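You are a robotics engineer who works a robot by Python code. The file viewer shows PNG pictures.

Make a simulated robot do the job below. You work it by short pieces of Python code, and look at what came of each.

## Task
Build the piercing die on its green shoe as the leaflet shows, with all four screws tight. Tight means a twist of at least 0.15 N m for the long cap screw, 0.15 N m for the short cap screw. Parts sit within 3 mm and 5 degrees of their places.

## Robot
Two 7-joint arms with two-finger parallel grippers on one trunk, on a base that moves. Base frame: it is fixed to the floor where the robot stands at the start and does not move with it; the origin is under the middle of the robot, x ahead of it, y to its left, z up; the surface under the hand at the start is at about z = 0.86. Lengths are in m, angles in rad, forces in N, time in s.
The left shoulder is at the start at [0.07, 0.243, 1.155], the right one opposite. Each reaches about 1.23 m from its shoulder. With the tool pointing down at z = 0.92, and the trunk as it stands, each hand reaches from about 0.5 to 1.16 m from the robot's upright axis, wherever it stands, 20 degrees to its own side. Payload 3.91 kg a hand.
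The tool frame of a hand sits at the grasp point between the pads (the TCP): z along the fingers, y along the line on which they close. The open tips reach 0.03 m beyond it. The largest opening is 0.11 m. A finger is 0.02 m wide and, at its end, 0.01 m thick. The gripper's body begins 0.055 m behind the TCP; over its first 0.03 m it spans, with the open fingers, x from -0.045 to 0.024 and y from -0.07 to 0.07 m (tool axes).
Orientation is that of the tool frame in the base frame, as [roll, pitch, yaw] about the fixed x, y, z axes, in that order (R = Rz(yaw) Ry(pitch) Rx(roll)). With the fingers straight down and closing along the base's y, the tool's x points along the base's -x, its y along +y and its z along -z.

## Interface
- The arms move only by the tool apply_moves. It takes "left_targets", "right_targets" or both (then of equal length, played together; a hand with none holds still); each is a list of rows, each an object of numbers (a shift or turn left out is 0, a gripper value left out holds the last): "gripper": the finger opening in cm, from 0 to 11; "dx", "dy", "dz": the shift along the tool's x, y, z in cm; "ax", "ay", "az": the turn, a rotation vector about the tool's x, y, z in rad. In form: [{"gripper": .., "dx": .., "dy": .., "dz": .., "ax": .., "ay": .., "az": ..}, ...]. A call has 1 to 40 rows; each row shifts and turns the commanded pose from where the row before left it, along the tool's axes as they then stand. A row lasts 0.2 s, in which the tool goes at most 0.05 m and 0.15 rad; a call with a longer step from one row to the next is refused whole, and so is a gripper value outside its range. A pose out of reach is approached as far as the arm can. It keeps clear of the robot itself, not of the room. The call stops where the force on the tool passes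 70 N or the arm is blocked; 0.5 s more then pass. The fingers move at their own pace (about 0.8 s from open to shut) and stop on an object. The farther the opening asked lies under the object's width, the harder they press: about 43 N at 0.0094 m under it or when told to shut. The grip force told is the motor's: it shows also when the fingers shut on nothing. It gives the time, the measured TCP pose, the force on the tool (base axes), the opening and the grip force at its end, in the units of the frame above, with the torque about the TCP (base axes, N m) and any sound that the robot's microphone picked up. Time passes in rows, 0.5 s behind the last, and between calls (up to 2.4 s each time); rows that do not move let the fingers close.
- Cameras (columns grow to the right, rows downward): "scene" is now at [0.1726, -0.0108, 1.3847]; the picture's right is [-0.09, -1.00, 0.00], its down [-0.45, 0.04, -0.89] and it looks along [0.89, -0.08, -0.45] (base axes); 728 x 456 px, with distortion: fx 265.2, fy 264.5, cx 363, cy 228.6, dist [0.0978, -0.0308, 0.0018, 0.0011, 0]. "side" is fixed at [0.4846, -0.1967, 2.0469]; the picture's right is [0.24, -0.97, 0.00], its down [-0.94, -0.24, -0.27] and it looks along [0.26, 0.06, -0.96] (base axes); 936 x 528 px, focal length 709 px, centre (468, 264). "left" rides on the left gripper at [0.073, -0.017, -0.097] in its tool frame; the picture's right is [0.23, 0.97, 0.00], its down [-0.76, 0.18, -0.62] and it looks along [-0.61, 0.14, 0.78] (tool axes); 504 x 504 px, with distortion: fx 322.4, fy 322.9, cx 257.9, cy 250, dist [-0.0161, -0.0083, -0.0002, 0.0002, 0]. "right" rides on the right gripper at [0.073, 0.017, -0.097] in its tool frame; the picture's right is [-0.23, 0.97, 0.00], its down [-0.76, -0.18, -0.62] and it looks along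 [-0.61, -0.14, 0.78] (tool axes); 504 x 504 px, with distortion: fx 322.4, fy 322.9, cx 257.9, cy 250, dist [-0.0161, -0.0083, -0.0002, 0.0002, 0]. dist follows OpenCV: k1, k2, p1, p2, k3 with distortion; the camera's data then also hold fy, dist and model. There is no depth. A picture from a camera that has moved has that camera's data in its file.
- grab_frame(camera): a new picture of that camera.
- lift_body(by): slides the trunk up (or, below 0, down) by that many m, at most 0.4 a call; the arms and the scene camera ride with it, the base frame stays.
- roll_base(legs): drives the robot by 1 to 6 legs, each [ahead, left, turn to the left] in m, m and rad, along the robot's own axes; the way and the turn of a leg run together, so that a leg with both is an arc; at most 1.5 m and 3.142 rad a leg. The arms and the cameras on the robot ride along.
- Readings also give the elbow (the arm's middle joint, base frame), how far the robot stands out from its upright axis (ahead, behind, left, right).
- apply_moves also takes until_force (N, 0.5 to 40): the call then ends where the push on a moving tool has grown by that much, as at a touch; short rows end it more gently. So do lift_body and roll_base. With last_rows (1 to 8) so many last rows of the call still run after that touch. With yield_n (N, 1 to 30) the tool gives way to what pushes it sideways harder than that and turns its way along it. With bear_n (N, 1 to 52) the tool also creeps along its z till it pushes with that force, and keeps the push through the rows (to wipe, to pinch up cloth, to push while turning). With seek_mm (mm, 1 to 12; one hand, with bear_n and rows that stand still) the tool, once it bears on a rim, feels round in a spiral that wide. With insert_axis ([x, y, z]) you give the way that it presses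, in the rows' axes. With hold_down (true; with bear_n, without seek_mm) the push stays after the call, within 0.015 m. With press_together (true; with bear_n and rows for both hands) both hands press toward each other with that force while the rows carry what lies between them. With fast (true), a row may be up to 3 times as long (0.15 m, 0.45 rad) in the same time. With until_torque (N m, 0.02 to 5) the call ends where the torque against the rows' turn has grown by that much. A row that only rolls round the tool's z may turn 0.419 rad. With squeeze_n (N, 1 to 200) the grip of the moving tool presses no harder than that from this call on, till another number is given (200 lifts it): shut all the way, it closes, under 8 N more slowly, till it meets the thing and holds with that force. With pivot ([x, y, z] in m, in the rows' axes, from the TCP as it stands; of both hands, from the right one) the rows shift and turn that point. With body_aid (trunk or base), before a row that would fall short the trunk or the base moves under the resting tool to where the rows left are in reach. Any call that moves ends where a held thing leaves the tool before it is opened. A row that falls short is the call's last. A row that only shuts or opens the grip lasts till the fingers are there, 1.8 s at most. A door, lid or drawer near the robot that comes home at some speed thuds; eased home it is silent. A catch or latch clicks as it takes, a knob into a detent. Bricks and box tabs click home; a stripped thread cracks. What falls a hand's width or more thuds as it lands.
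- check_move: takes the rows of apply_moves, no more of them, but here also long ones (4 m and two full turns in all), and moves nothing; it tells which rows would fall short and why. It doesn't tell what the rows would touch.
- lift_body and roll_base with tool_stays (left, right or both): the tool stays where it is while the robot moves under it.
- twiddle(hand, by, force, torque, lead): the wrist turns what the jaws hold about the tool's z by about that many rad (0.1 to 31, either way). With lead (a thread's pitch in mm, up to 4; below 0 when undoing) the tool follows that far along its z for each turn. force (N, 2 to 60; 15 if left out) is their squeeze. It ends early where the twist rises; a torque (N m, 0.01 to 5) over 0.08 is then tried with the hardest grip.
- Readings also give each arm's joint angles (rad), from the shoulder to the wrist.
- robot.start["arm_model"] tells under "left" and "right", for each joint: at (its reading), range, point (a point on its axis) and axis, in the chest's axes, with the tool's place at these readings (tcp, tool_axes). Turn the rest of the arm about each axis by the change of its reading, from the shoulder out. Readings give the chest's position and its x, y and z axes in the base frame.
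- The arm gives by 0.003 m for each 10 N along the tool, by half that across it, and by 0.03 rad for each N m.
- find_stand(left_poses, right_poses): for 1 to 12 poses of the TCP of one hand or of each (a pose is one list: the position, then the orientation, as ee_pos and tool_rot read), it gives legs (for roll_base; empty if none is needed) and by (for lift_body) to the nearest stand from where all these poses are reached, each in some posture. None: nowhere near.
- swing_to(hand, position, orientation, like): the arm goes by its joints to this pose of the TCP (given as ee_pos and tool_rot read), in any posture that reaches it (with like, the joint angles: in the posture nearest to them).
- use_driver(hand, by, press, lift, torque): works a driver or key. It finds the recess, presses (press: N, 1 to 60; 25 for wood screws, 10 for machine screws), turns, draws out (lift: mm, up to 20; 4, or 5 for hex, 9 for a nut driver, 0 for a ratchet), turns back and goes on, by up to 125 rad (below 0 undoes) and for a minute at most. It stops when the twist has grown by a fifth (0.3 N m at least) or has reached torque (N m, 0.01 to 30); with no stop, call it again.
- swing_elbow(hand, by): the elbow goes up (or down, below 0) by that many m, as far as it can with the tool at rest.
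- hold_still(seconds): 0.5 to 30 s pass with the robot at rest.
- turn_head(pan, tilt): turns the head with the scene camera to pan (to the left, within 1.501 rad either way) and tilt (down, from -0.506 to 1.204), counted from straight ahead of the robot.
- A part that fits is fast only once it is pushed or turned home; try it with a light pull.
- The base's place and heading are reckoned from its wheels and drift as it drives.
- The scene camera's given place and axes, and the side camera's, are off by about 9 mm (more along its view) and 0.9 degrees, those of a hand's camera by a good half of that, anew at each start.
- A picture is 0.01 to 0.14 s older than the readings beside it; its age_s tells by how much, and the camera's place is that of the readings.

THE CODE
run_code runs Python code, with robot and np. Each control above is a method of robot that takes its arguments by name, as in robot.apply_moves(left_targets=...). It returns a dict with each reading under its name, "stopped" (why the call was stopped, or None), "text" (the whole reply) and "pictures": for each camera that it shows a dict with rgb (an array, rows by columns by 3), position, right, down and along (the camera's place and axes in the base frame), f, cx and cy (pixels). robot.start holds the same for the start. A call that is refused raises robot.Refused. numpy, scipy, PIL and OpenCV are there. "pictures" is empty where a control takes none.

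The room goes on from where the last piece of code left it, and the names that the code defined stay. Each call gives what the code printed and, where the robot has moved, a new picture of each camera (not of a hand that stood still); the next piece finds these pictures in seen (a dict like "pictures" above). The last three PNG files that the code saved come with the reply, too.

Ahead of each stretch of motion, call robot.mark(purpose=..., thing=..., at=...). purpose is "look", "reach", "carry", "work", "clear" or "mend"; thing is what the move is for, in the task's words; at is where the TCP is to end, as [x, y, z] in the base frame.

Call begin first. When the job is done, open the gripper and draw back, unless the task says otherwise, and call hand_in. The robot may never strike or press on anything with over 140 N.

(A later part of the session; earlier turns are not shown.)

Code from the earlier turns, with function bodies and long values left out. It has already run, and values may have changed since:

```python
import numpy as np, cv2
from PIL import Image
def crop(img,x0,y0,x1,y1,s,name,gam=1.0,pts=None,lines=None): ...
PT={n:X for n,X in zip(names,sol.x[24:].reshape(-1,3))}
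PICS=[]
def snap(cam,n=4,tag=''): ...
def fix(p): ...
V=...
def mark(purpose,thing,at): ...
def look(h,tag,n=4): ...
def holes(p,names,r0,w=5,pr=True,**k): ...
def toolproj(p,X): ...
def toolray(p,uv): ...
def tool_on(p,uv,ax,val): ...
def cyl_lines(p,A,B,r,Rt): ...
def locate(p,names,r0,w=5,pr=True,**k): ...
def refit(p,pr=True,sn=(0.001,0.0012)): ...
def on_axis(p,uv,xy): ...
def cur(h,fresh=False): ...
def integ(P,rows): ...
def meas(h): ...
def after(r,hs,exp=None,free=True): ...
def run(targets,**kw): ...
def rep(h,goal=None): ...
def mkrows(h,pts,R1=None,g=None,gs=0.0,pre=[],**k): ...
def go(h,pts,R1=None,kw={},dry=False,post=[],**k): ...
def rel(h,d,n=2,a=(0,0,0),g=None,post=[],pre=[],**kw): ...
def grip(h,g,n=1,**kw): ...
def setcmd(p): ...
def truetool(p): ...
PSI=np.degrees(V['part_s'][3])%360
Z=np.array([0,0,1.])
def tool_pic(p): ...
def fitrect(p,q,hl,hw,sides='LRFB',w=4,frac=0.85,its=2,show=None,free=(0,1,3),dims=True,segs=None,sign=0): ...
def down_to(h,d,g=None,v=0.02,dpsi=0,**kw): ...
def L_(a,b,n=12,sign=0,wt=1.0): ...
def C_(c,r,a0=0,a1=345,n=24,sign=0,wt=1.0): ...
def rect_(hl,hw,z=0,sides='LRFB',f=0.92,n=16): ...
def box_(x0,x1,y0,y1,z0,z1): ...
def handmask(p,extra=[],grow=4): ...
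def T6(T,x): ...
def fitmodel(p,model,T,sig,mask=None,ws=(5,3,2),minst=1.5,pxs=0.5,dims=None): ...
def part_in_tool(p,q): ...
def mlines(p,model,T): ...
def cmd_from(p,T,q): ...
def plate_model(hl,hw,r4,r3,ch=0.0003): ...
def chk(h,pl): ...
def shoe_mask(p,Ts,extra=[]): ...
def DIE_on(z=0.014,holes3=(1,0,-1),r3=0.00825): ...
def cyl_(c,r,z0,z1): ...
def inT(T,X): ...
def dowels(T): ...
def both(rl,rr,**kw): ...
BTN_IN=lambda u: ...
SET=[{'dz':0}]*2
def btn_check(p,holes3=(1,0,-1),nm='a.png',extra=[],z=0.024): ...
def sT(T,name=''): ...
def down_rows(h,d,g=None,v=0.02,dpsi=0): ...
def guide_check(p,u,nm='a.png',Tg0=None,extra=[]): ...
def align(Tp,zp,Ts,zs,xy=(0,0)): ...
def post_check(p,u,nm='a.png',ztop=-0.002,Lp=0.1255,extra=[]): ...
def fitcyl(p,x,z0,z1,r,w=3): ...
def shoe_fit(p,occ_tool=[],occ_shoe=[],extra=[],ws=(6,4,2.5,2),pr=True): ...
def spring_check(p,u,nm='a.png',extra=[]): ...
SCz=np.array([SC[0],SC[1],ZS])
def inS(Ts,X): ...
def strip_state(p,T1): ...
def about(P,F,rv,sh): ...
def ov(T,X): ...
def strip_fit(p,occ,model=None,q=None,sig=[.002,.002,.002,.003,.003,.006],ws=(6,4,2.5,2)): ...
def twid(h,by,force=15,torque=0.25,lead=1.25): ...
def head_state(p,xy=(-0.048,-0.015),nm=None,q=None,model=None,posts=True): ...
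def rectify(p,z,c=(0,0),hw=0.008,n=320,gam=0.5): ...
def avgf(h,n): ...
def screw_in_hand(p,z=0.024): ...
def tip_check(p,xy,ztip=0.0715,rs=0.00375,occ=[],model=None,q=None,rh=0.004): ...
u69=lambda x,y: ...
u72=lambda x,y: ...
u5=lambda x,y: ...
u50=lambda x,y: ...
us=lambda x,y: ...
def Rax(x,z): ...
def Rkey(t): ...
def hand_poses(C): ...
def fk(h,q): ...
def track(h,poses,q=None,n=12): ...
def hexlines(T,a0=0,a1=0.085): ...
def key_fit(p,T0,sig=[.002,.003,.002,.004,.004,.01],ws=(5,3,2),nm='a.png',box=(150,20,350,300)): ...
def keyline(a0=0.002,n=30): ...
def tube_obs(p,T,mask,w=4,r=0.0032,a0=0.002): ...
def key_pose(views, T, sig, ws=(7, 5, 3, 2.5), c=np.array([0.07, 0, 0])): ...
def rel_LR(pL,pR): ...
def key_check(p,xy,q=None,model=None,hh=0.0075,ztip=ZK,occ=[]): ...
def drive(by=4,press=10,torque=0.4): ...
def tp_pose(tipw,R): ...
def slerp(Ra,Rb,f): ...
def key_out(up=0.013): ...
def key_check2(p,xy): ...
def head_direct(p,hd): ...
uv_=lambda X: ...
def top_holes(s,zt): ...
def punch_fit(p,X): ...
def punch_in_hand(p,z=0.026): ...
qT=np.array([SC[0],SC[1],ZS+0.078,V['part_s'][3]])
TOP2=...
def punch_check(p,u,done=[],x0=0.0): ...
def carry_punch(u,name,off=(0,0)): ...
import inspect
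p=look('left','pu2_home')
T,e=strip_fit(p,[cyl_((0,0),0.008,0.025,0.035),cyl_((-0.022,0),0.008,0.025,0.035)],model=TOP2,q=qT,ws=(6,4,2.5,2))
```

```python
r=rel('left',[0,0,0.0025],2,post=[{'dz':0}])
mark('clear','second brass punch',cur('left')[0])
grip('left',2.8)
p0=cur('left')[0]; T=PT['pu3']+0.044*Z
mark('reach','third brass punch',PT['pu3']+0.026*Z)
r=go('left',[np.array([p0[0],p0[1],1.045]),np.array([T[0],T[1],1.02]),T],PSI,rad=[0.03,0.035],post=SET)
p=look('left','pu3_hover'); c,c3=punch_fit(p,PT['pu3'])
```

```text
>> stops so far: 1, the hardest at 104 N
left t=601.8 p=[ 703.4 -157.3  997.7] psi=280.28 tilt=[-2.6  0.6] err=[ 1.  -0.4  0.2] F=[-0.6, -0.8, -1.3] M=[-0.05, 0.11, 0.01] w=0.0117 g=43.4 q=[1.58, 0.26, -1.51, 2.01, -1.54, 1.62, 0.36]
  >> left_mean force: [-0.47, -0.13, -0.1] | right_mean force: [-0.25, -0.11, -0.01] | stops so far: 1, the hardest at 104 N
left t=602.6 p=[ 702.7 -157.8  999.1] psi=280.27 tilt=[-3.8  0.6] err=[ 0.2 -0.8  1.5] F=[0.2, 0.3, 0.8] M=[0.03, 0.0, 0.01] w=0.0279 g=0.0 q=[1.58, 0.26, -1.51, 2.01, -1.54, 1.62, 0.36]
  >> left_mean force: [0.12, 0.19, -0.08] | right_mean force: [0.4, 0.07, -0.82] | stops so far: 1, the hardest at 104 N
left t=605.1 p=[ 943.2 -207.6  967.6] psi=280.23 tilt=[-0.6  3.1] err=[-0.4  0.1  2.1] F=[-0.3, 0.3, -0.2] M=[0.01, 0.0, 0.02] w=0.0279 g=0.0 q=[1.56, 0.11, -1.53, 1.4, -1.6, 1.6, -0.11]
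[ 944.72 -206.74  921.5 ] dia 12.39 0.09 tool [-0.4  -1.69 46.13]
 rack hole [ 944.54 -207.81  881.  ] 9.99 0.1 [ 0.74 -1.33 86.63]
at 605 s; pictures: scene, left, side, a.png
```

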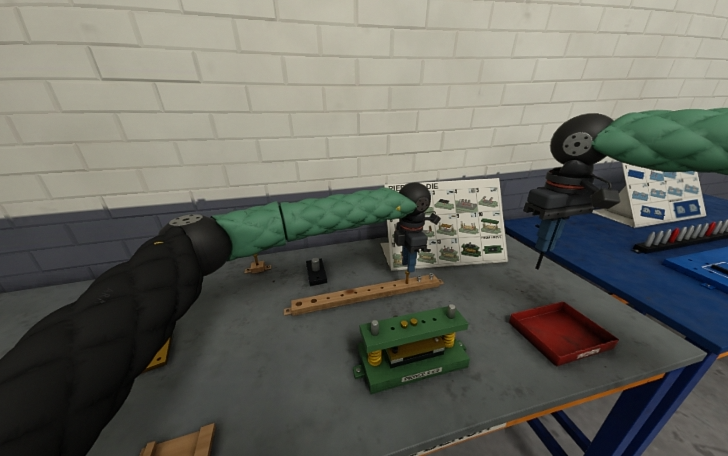

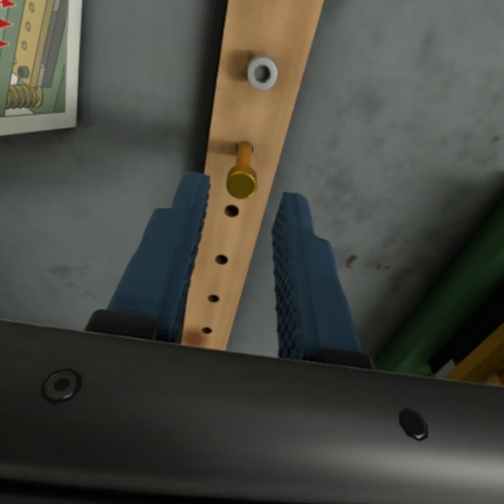

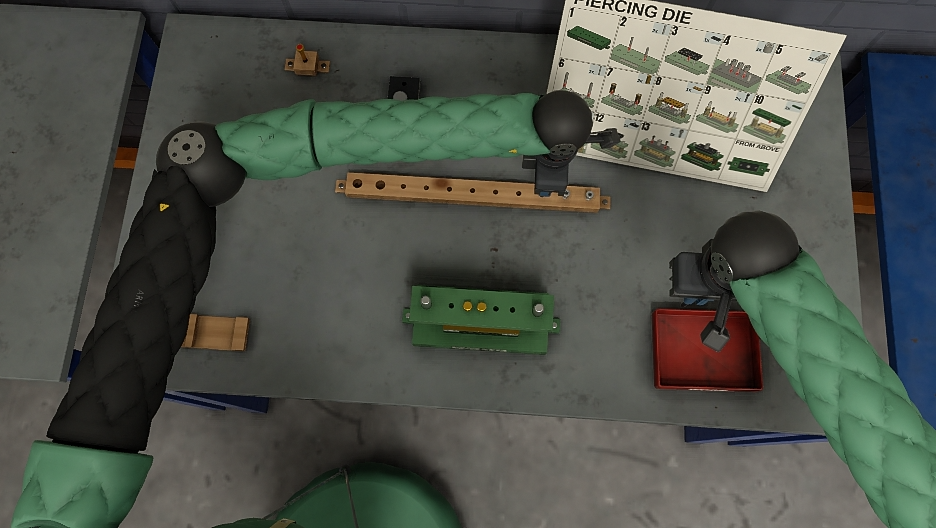

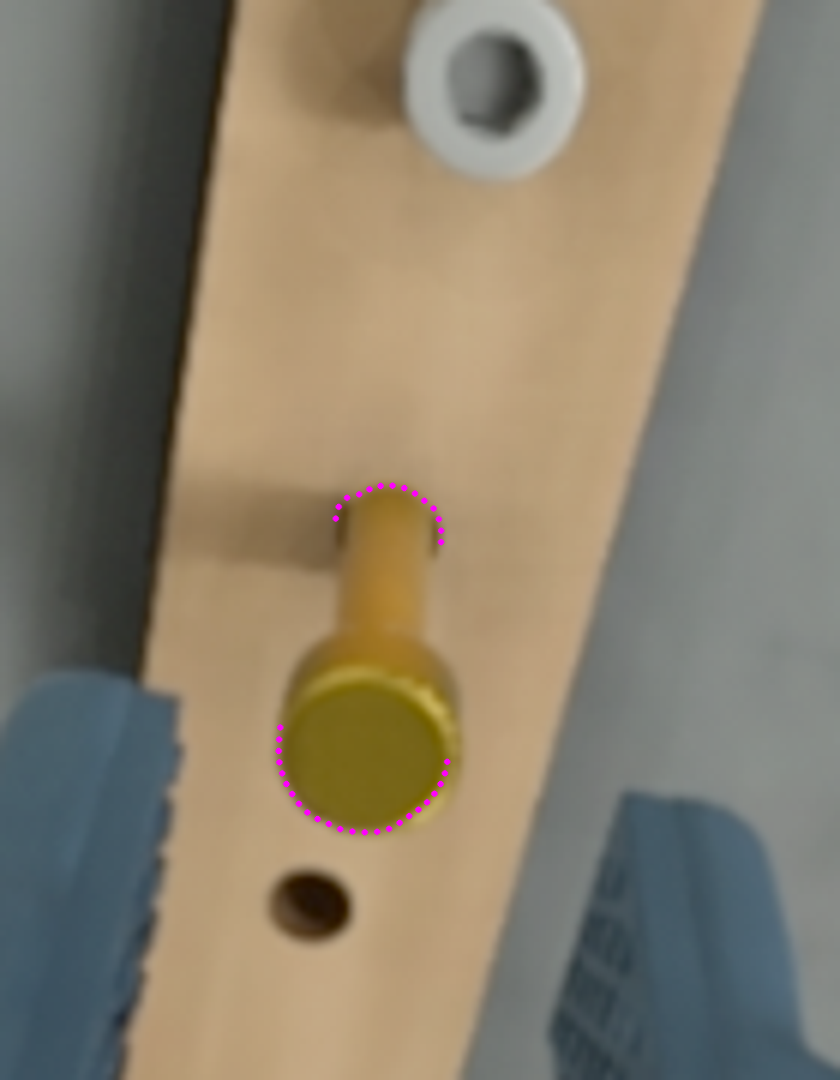

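```python
r=down_to('left',[0.0004,-0.0011,0.0188],g=0)
p=look('left','pu3_grip'); c1,c3=punch_in_hand(p)
```

```text
>> left_mean force: [-0.03, 0.0, 0.19] | right_mean force: [0.07, 0.09, -0.06] | stops so far: 1, the hardest at 104 N
left t=606.5 p=[ 943.5 -206.9  947.1] psi=280.22 tilt=[-3.9  4.4] err=[-1.   0.9 -0.4] F=[-0.7, -0.2, -0.1] M=[-0.03, 0.01, 0.01] w=0.0123 g=42.8 q=[1.54, 0.11, -1.55, 1.39, -1.61, 1.58, -0.11]
head top [ 1.74 -0.34 26.  ] 0.07
rack hole [ 2.82 -0.29 66.  ] 8.67 0.08
at 607 s; pictures: scene, left, side, a.png
```

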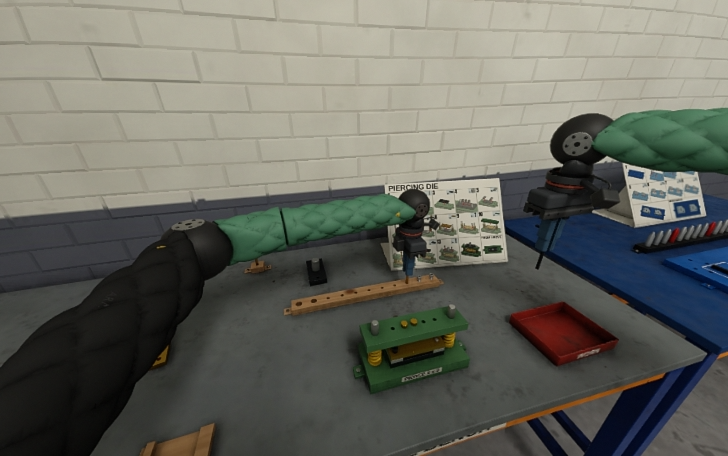

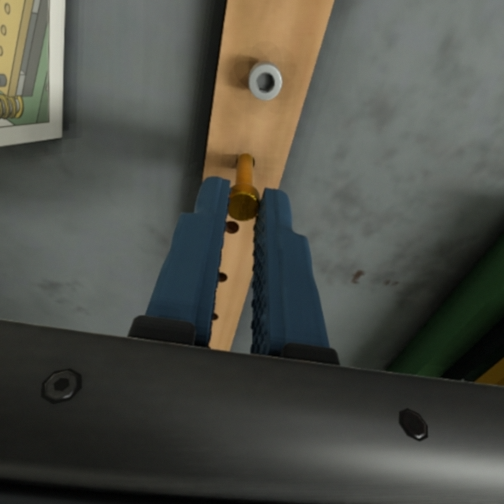

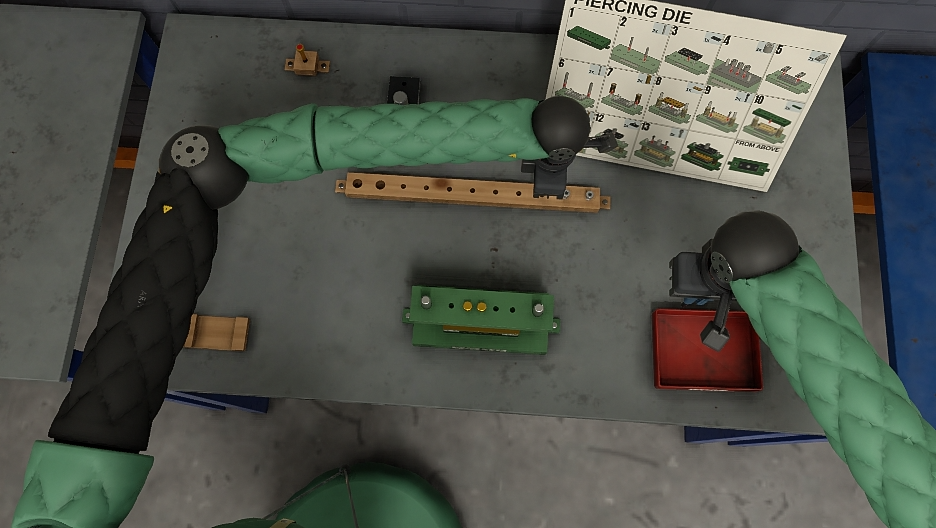

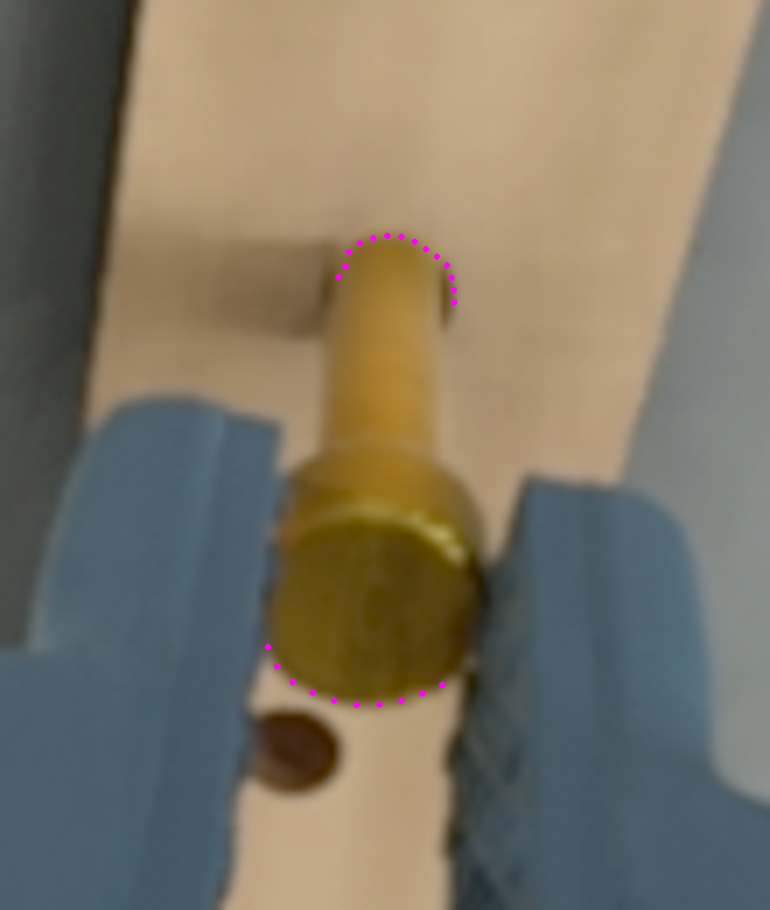

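```python
r=carry_punch(0.022,'third brass punch',off=(0.0014,0.0004))
p=look('left','pu3_over'); T,hole,c2=punch_check(p,0.022,done=[-0.022,0],x0=0.0014)
```

```text
>> left_mean force: [-0.13, -0.1, -0.51] | right_mean force: [-0.07, 0.37, -0.09] | stops so far: 1, the hardest at 104 N
left t=609.5 p=[ 704.5 -176.9 1057.2] psi=280.32 tilt=[2.4 1.3] err=[-1.5  0.4 -0.4] F=[-0.2, 0.5, -0.5] M=[0.02, 0.02, 0.02] w=0.0119 g=43.0 q=[1.64, 0.21, -1.44, 1.96, -1.47, 1.68, 0.36]
prior t [-19.88  -0.81  94.09] rot(mrad) [-2.6  0.9  0.8]
fit t [-20.28  -1.38  94.51] rot(mrad) [-2.2  3.5  5.6]
[(0, 4, 0.17), (2, 22, -0.07), (3, 25, -0.02), (4, 24, 0.31), (5, 8, 0.47), (6, 10, 0.23)]
hole [ 1.72 -1.25 94.43]
cyl y0,y1,dia [-0.57 -1.    6.83] med 0.11
tip [ 1.79 -0.76 85.5 ] 0.26
at 610 s; pictures: scene, left, side, a.png
```

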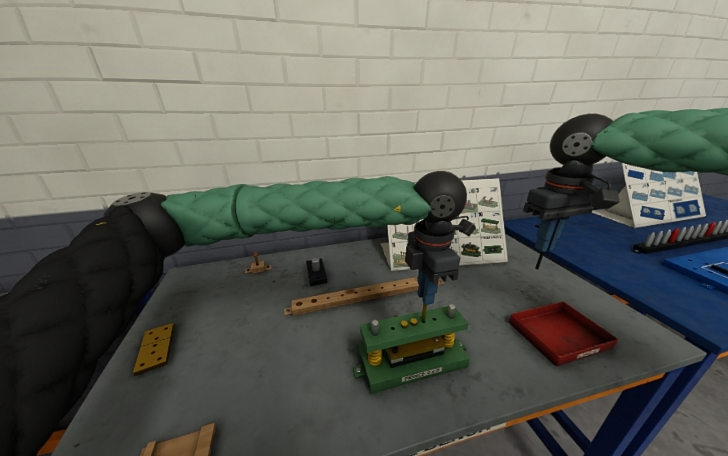

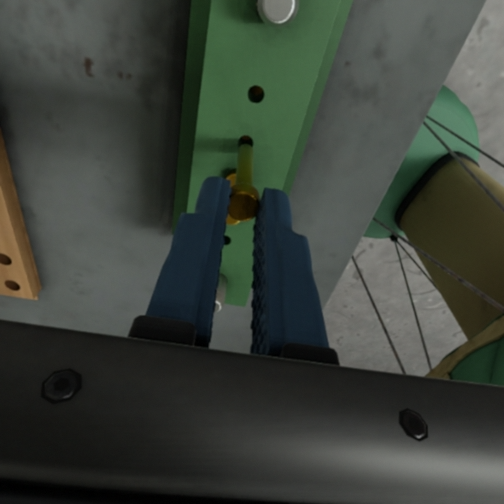

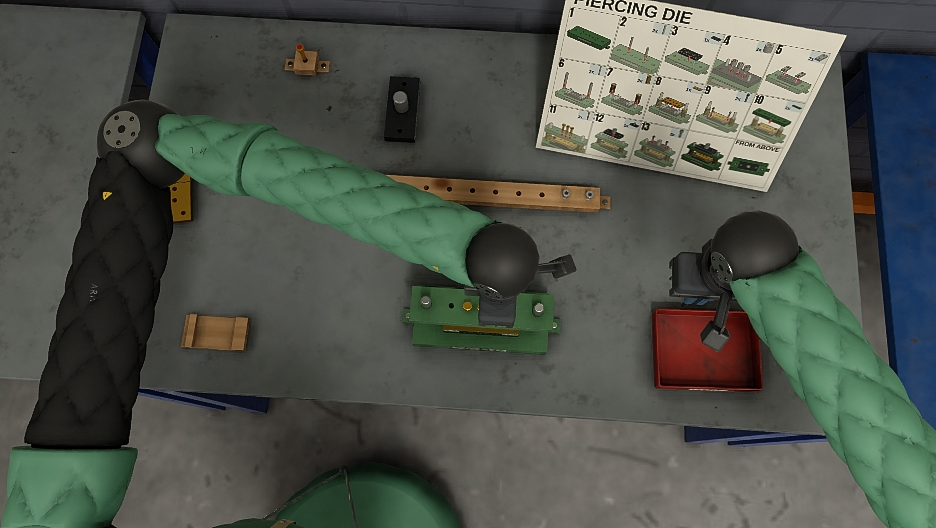

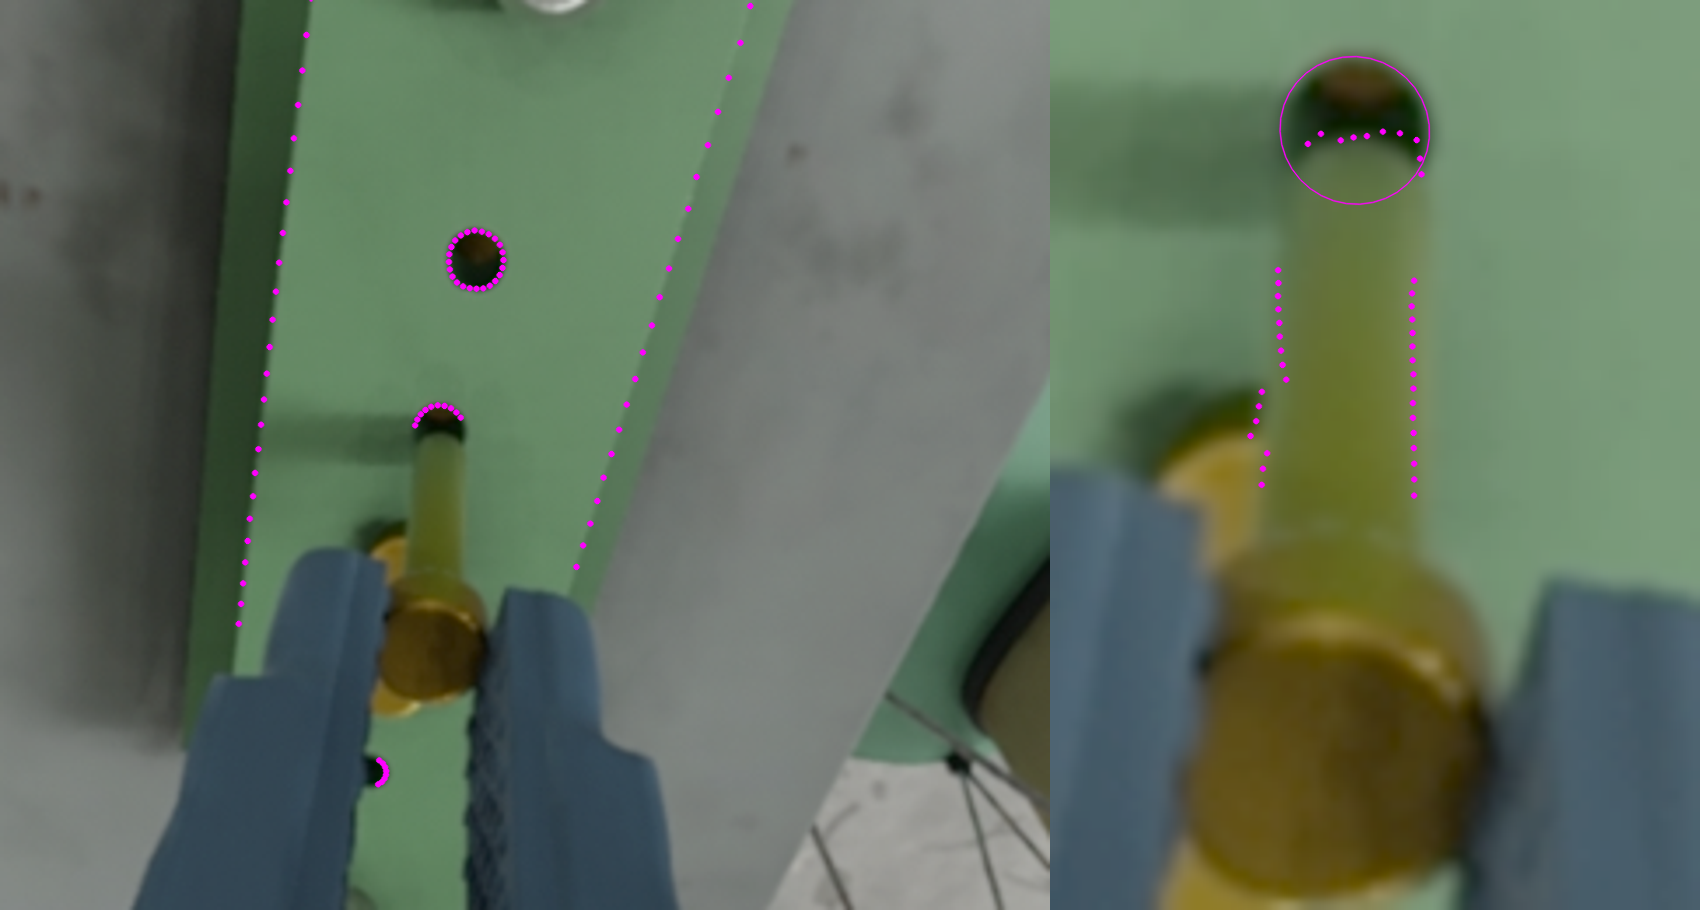

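```python
r=rel('left',[-0.0002,0.0,0.005],3,post=SET)
p=look('left','pu3_over2'); T,hole,c2=punch_check(p,0.022,done=[-0.022,0],x0=0.0014)
```

```text
>> left_mean force: [0.23, 0.29, -0.27] | right_mean force: [-0.04, -0.57, -0.55] | stops so far: 1, the hardest at 104 N
left t=610.6 p=[ 706.8 -178.  1052.8] psi=280.26 tilt=[3.9 2.5] err=[ 1.3 -1.   0.3] F=[0.6, -0.1, -0.1] M=[0.01, 0.01, 0.01] w=0.0119 g=43.1 q=[1.63, 0.22, -1.45, 1.96, -1.48, 1.67, 0.36]
prior t [-21.25   1.36  89.63] rot(mrad) [-4.3  1.7 -0.2]
fit t [-20.5  -0.5  89.7] rot(mrad) [-4.   3.9  5.7]
[(0, 3, 0.17), (2, 22, -0.04), (3, 24, -0.04), (4, 24, 0.34), (5, 10, 0.44), (6, 3, 0.2)]
hole [ 1.5  -0.38 89.61]
cyl y0,y1,dia [-0.43 -0.88  6.77] med 0.14
tip [ 3.12 -0.44 85.5 ] 0.22
at 611 s; pictures: scene, left, side, a.png
```

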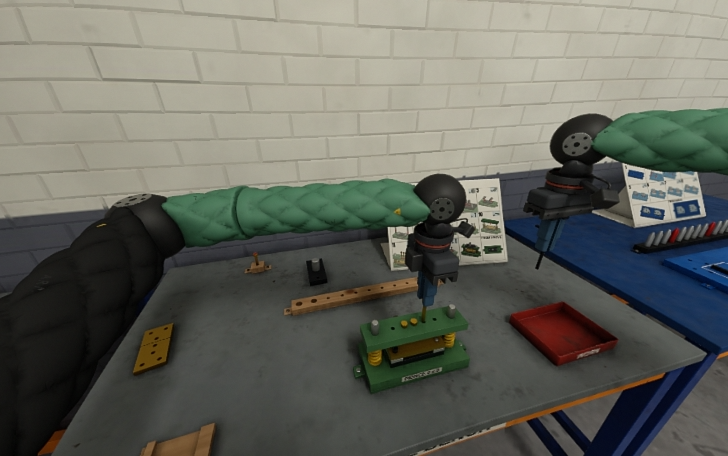

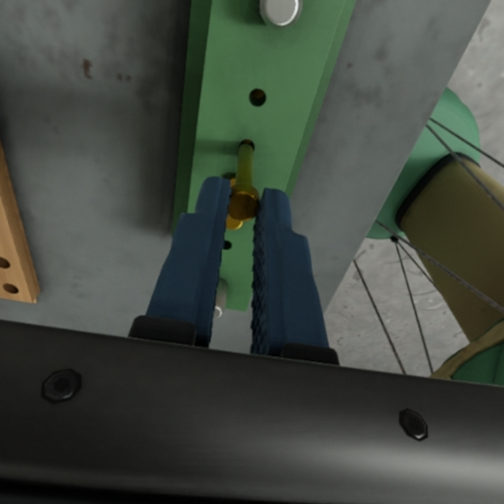

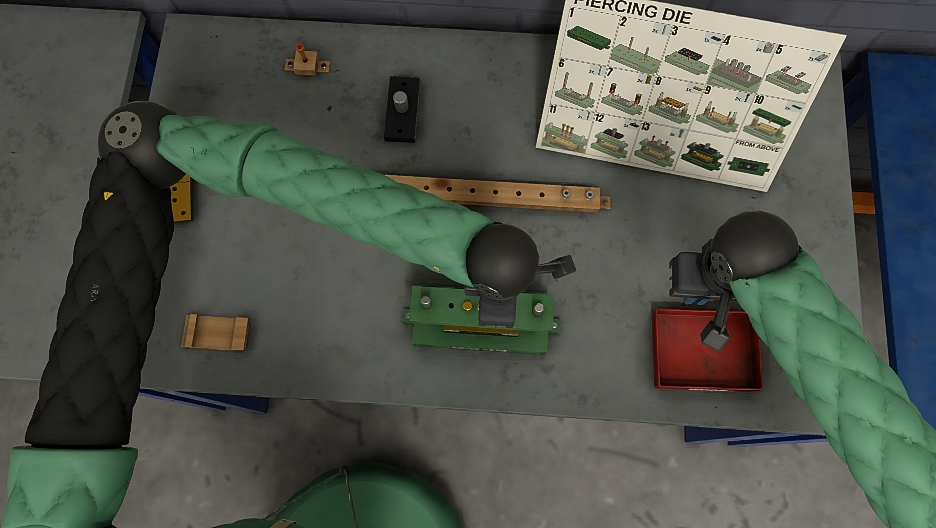

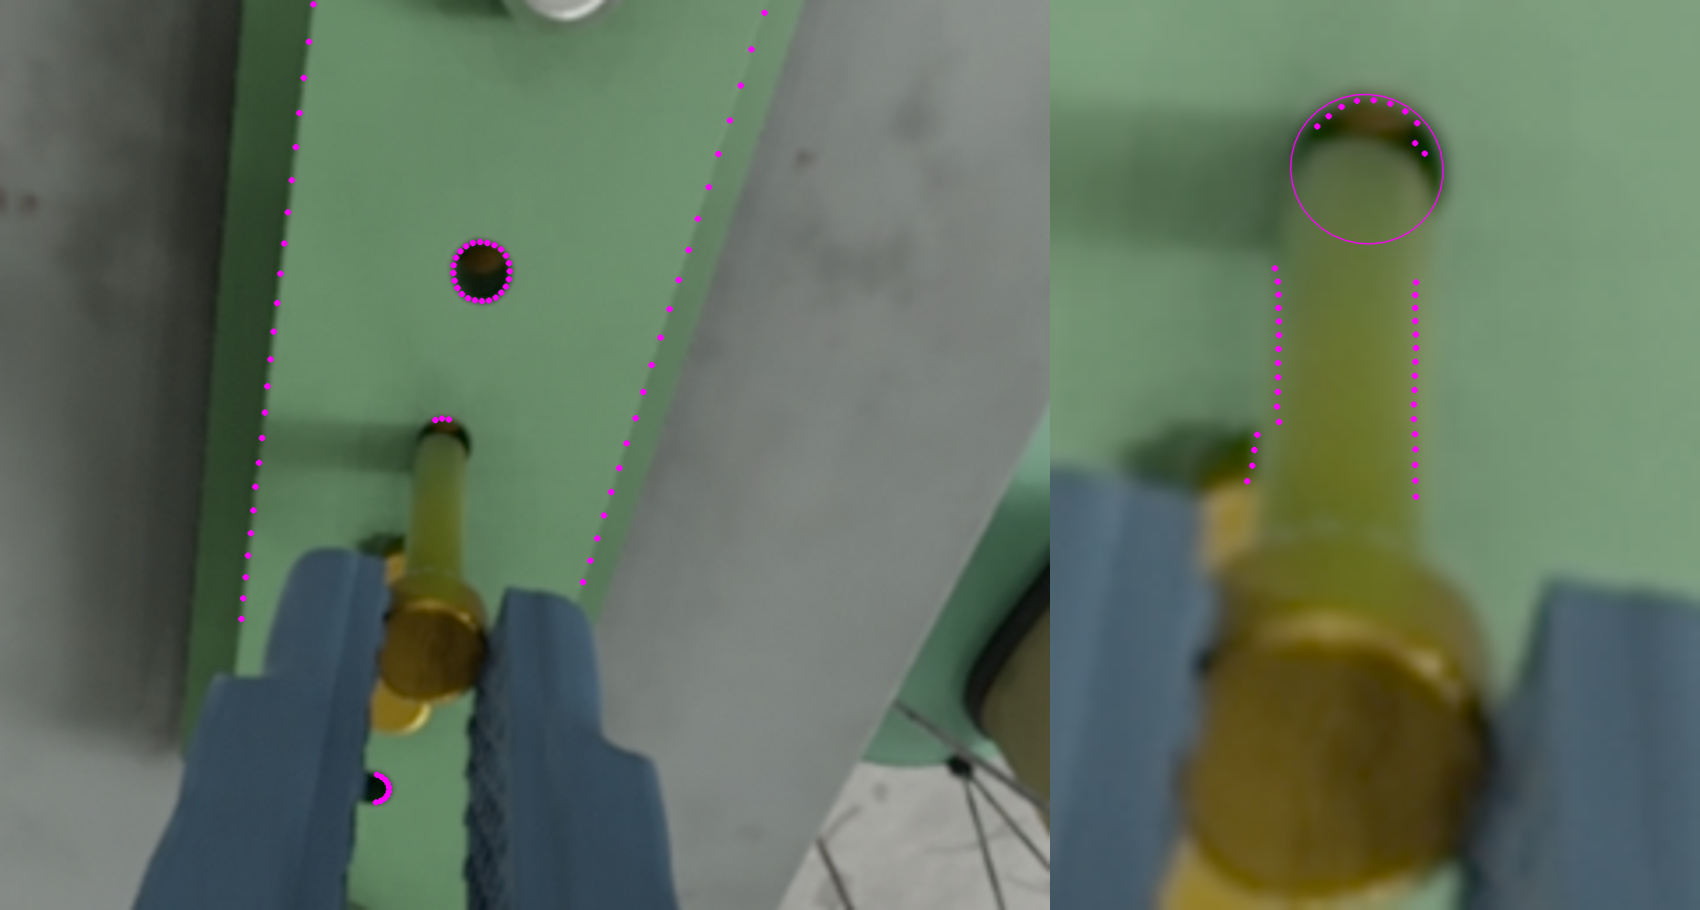

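```python
r=run({'left':[dict(dx=0.0,dy=0.02,dz=0.15)]+[dict(dz=0.3)]*17+[dict(dz=0.15),dict(dz=0.07)]},until_force=4)
print((np.array(meas('left')[0])-SCz)@Z)
p=look('left','pu3_home'); T,e=strip_fit(p,[cyl_((0.0014,0),0.008,0.025,0.035),cyl_((-0.021,0),0.008,0.025,0.035),cyl_((-0.043,0),0.008,0.025,0.035)],model=TOP2,q=qT,ws=(6,4,2.5,2)); print(np.round(inT(T,np.array([0.022,0,0]))*1000,2))
crop(p['rgb'],190,140,300,290,7,'a.png',0.7)
```

```text
>> stops so far: 1, the hardest at 104 N
left t=614.8 p=[ 705.3 -177.9  998.2] psi=280.34 tilt=[0.3 2.4] err=[-0.2 -0.9  0.4] F=[0.8, -1.4, 1.2] M=[-0.04, 0.01, 0.01] w=0.0114 g=42.9 q=[1.58, 0.22, -1.5, 1.97, -1.55, 1.63, 0.36]
0.11300597904957344
prior t [-21.01  -0.44  35.06] rot(mrad) [-0.8  2.3  1.2]
fit t [-21.22  -0.42  35.96] rot(mrad) [-0.5  0.8  6.5]
[(2, 20, -0.03), (3, 16, -0.01), (4, 24, 0.09), (5, 10, 0.15)]
[ 0.78 -0.27 35.94]
at 615 s; pictures: scene, left, side, a.png
```

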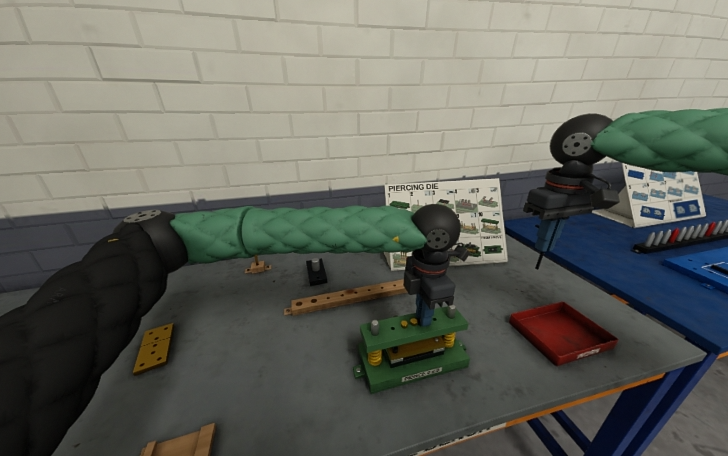

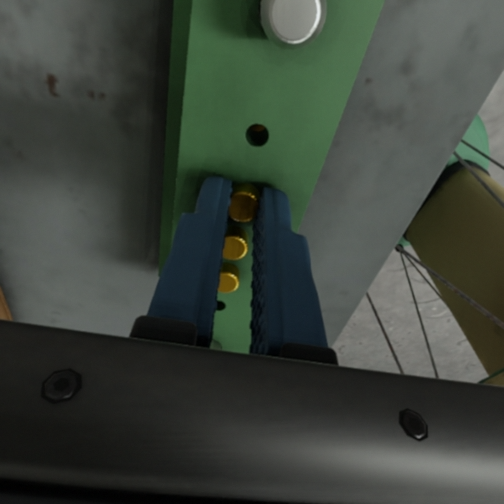

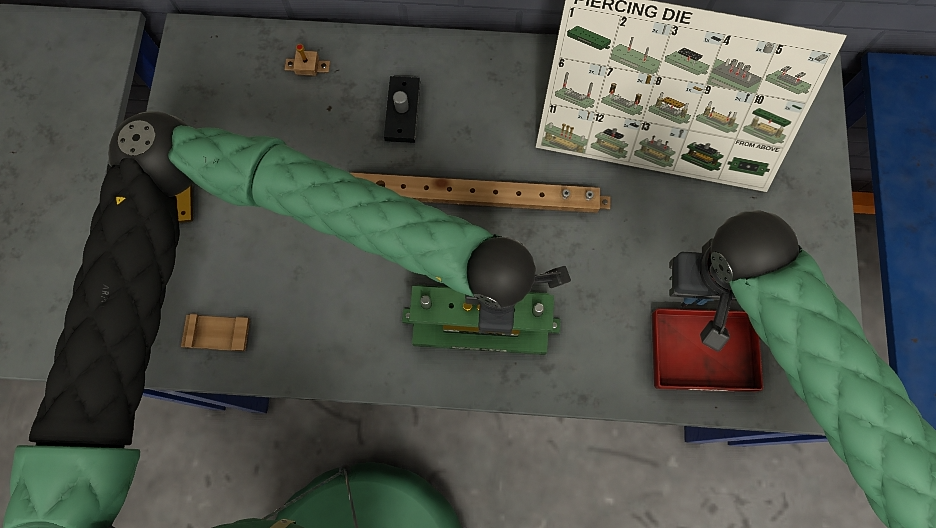

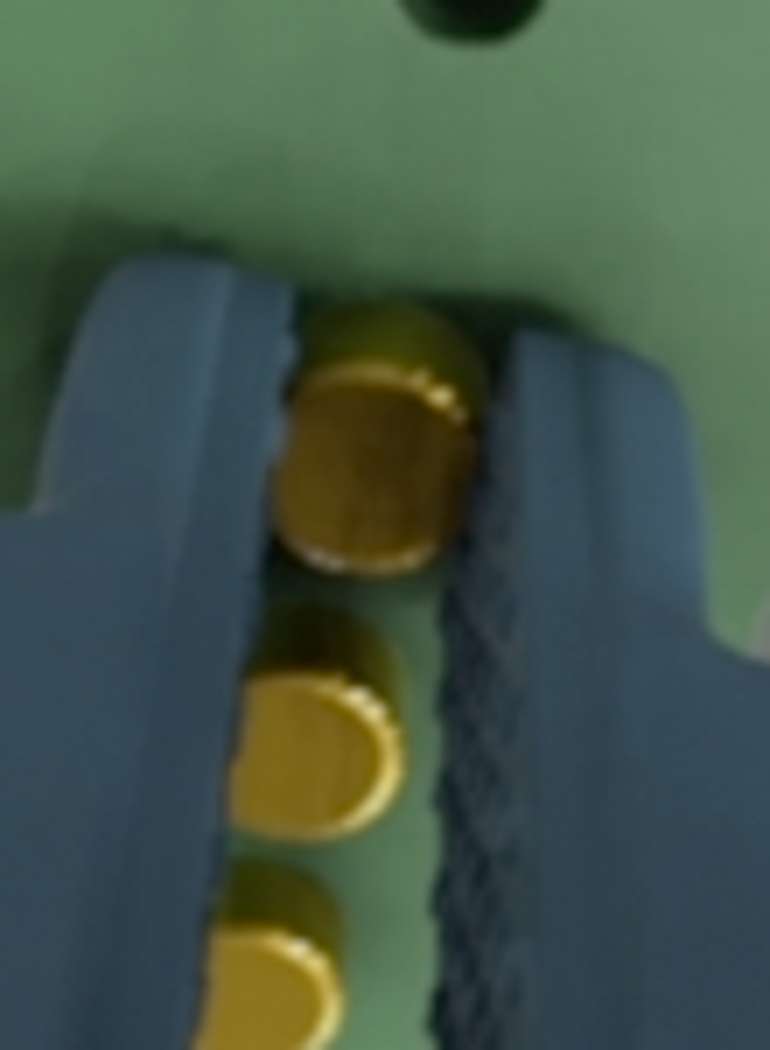

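```python
s=fix(snap('side',8))
a=crop(s['rgb'],370,60,435,155,9,None,0.5)
b=crop(s['rgb'],585,115,785,190,7,None,1.0)
Image.fromarray(a).save('a.png'); Image.fromarray(b).save('b.png')
print(V['part_k']); print([k for k in PICS.keys()][-80:])
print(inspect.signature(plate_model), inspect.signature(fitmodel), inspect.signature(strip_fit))
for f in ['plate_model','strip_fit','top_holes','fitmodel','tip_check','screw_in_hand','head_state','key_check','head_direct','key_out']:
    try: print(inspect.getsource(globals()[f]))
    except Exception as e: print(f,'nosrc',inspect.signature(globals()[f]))
```

```text
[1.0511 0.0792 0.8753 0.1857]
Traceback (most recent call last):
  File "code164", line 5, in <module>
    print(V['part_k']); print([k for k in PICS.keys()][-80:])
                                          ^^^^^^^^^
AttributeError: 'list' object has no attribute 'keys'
at 615 s; pictures: a.png, b.png
```

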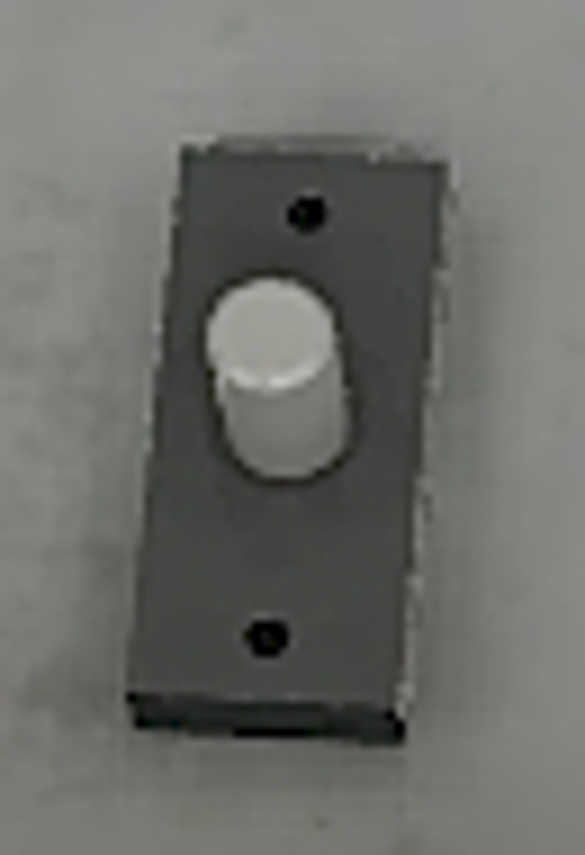

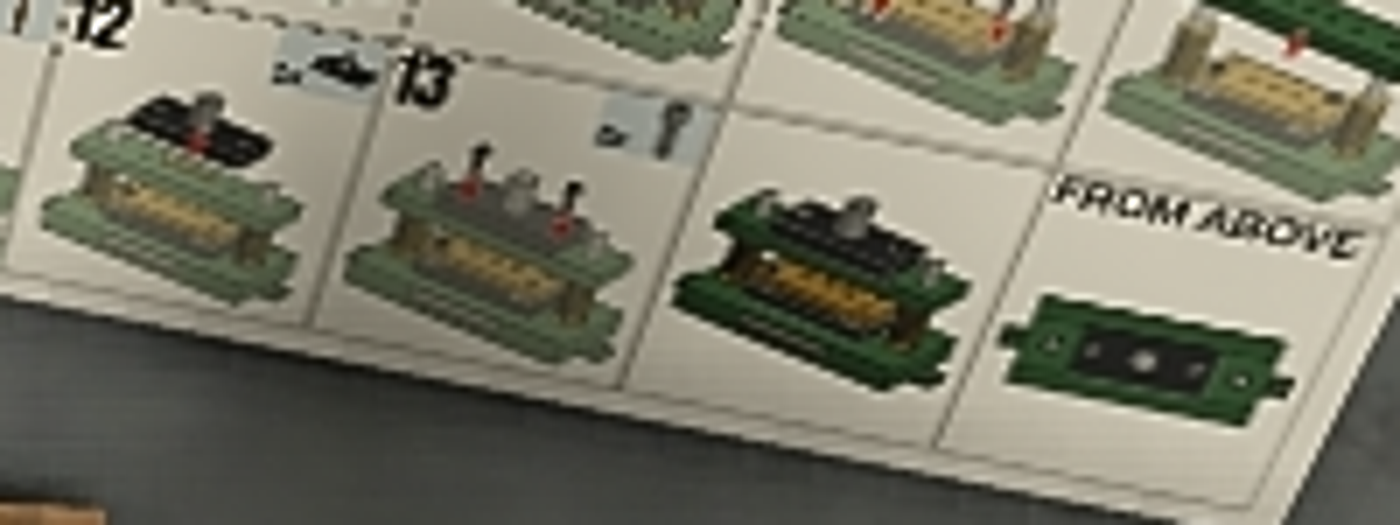

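```python
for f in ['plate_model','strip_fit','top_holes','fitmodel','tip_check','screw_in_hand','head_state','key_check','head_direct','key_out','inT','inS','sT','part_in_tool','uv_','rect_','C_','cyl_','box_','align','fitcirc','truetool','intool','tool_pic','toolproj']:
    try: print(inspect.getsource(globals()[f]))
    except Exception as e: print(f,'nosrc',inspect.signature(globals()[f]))
print(TOP2 if not callable(TOP2) else 'callable'); print(qT)
```

```text
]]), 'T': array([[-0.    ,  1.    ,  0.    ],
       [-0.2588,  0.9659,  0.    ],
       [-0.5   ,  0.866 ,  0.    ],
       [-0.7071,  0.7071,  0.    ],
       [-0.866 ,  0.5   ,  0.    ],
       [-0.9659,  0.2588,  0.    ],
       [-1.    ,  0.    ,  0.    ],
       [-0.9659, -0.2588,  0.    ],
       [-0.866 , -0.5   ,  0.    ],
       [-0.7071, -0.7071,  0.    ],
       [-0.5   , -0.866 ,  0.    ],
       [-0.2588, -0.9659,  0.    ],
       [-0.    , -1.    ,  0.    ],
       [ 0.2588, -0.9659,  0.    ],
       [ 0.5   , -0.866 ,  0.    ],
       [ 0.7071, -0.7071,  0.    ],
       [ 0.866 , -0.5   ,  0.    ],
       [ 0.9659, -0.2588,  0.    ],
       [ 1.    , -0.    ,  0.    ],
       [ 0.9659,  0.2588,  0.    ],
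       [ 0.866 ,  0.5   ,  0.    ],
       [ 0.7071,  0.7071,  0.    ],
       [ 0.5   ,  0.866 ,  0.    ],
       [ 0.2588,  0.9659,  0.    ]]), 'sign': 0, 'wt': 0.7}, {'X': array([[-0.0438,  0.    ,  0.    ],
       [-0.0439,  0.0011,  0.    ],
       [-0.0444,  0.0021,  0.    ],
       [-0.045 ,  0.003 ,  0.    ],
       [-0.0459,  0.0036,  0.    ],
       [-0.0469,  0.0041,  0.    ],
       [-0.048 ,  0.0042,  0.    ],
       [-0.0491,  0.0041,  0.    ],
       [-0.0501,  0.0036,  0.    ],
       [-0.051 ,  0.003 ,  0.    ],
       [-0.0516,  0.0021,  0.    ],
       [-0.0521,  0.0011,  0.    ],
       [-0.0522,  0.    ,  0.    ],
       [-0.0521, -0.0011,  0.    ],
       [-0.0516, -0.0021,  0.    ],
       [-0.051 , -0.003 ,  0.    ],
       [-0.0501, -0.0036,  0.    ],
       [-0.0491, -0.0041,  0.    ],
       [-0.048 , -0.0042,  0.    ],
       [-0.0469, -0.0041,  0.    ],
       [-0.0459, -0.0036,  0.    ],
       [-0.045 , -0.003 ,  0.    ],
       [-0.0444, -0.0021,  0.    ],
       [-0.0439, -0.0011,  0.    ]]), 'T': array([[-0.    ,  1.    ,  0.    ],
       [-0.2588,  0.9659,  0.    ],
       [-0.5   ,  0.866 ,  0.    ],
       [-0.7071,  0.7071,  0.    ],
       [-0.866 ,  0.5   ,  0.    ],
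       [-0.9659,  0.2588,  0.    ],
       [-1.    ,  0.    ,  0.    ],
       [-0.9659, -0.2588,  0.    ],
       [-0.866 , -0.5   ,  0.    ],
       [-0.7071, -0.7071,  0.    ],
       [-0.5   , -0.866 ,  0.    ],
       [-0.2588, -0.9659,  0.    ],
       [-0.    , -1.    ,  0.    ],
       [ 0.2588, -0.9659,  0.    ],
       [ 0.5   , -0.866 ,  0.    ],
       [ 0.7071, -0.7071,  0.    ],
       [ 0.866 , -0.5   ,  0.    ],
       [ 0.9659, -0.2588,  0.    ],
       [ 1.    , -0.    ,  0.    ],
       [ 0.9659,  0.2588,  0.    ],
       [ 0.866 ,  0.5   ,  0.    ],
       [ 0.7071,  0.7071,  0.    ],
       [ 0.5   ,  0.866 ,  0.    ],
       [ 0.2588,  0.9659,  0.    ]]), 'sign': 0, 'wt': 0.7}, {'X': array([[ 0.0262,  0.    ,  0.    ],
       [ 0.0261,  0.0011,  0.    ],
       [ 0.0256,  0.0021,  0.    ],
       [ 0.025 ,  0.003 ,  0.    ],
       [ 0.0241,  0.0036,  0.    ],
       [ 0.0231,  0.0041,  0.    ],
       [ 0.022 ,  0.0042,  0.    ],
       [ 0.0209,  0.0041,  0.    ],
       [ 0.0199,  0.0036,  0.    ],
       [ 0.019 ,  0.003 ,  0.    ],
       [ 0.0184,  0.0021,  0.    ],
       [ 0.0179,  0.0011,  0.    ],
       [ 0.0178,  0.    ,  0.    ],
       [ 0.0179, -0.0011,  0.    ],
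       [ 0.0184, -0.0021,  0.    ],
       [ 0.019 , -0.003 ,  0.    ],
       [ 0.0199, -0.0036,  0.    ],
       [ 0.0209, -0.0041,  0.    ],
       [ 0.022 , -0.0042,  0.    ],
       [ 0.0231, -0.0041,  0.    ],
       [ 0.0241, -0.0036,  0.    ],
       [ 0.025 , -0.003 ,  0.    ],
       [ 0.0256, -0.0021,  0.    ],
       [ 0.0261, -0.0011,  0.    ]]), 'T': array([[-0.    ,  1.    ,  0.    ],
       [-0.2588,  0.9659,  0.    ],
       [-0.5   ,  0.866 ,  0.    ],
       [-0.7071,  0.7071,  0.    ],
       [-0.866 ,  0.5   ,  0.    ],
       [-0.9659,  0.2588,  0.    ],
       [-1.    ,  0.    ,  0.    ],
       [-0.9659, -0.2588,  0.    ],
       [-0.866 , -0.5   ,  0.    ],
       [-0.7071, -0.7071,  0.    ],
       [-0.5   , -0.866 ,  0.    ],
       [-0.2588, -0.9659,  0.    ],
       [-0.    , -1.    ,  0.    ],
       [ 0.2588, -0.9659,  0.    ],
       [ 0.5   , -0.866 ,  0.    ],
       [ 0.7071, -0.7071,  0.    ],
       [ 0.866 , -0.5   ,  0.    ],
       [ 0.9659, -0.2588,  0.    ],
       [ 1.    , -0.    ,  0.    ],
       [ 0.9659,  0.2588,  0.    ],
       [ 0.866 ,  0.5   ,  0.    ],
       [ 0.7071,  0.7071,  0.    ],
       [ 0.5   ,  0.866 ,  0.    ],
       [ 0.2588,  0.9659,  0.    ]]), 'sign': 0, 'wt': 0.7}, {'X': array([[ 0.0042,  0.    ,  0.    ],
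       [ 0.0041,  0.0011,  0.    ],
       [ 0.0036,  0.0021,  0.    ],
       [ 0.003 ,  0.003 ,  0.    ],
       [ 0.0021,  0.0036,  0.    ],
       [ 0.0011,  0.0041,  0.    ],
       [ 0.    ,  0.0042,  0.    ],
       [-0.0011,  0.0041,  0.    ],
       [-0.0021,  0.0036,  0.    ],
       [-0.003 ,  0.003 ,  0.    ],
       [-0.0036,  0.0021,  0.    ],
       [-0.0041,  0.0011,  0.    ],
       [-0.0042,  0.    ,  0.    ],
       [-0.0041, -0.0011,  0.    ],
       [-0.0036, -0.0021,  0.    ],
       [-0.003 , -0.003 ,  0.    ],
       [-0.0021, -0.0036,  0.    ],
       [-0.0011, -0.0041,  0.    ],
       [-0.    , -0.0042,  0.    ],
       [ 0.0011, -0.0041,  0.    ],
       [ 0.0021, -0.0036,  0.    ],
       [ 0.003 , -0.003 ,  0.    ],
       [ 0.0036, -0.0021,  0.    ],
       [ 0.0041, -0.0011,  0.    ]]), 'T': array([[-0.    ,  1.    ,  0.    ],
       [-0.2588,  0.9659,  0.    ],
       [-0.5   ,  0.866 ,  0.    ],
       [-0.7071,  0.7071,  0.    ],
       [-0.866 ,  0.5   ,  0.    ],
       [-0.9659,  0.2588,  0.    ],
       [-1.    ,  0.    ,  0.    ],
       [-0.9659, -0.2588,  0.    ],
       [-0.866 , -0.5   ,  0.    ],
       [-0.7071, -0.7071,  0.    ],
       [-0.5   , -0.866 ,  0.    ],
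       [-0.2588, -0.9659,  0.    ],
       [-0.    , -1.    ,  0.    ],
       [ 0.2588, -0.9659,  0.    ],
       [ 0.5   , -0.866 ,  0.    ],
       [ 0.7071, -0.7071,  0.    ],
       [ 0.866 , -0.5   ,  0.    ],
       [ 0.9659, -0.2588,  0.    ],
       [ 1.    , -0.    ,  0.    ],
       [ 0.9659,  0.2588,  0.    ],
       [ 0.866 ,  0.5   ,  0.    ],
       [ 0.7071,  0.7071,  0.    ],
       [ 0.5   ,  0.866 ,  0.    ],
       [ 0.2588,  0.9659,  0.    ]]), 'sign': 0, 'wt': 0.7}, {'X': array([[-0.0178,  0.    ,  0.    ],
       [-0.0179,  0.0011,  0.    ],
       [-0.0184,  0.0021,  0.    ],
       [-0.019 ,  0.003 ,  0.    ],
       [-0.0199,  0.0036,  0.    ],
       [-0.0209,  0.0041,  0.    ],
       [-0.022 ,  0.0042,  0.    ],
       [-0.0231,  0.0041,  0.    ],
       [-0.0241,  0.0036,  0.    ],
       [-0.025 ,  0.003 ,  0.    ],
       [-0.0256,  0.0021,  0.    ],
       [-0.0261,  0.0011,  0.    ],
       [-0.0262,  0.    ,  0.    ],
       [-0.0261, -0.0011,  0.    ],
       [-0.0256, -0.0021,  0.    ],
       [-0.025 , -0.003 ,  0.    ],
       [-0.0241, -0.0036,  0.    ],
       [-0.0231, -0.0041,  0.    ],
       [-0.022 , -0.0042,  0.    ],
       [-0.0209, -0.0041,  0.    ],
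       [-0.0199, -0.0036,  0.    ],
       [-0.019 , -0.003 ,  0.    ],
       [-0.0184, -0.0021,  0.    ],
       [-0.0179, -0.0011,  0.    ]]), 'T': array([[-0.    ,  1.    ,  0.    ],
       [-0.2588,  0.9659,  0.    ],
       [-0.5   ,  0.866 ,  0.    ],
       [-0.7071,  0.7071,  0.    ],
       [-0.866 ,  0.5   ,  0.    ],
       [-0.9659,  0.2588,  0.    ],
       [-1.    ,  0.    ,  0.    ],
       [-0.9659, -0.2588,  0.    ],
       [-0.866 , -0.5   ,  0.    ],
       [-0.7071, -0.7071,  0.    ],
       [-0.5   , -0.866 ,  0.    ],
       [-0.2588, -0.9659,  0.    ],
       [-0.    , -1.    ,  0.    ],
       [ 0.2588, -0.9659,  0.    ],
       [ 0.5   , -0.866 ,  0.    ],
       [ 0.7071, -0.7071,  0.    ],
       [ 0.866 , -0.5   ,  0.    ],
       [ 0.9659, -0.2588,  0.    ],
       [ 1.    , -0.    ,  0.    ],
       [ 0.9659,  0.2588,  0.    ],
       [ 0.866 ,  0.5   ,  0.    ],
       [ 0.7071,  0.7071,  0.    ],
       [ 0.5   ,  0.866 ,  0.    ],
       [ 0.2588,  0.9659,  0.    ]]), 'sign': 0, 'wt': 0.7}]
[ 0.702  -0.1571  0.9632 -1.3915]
at 615 s; pictures: none, as the robot has not moved
```

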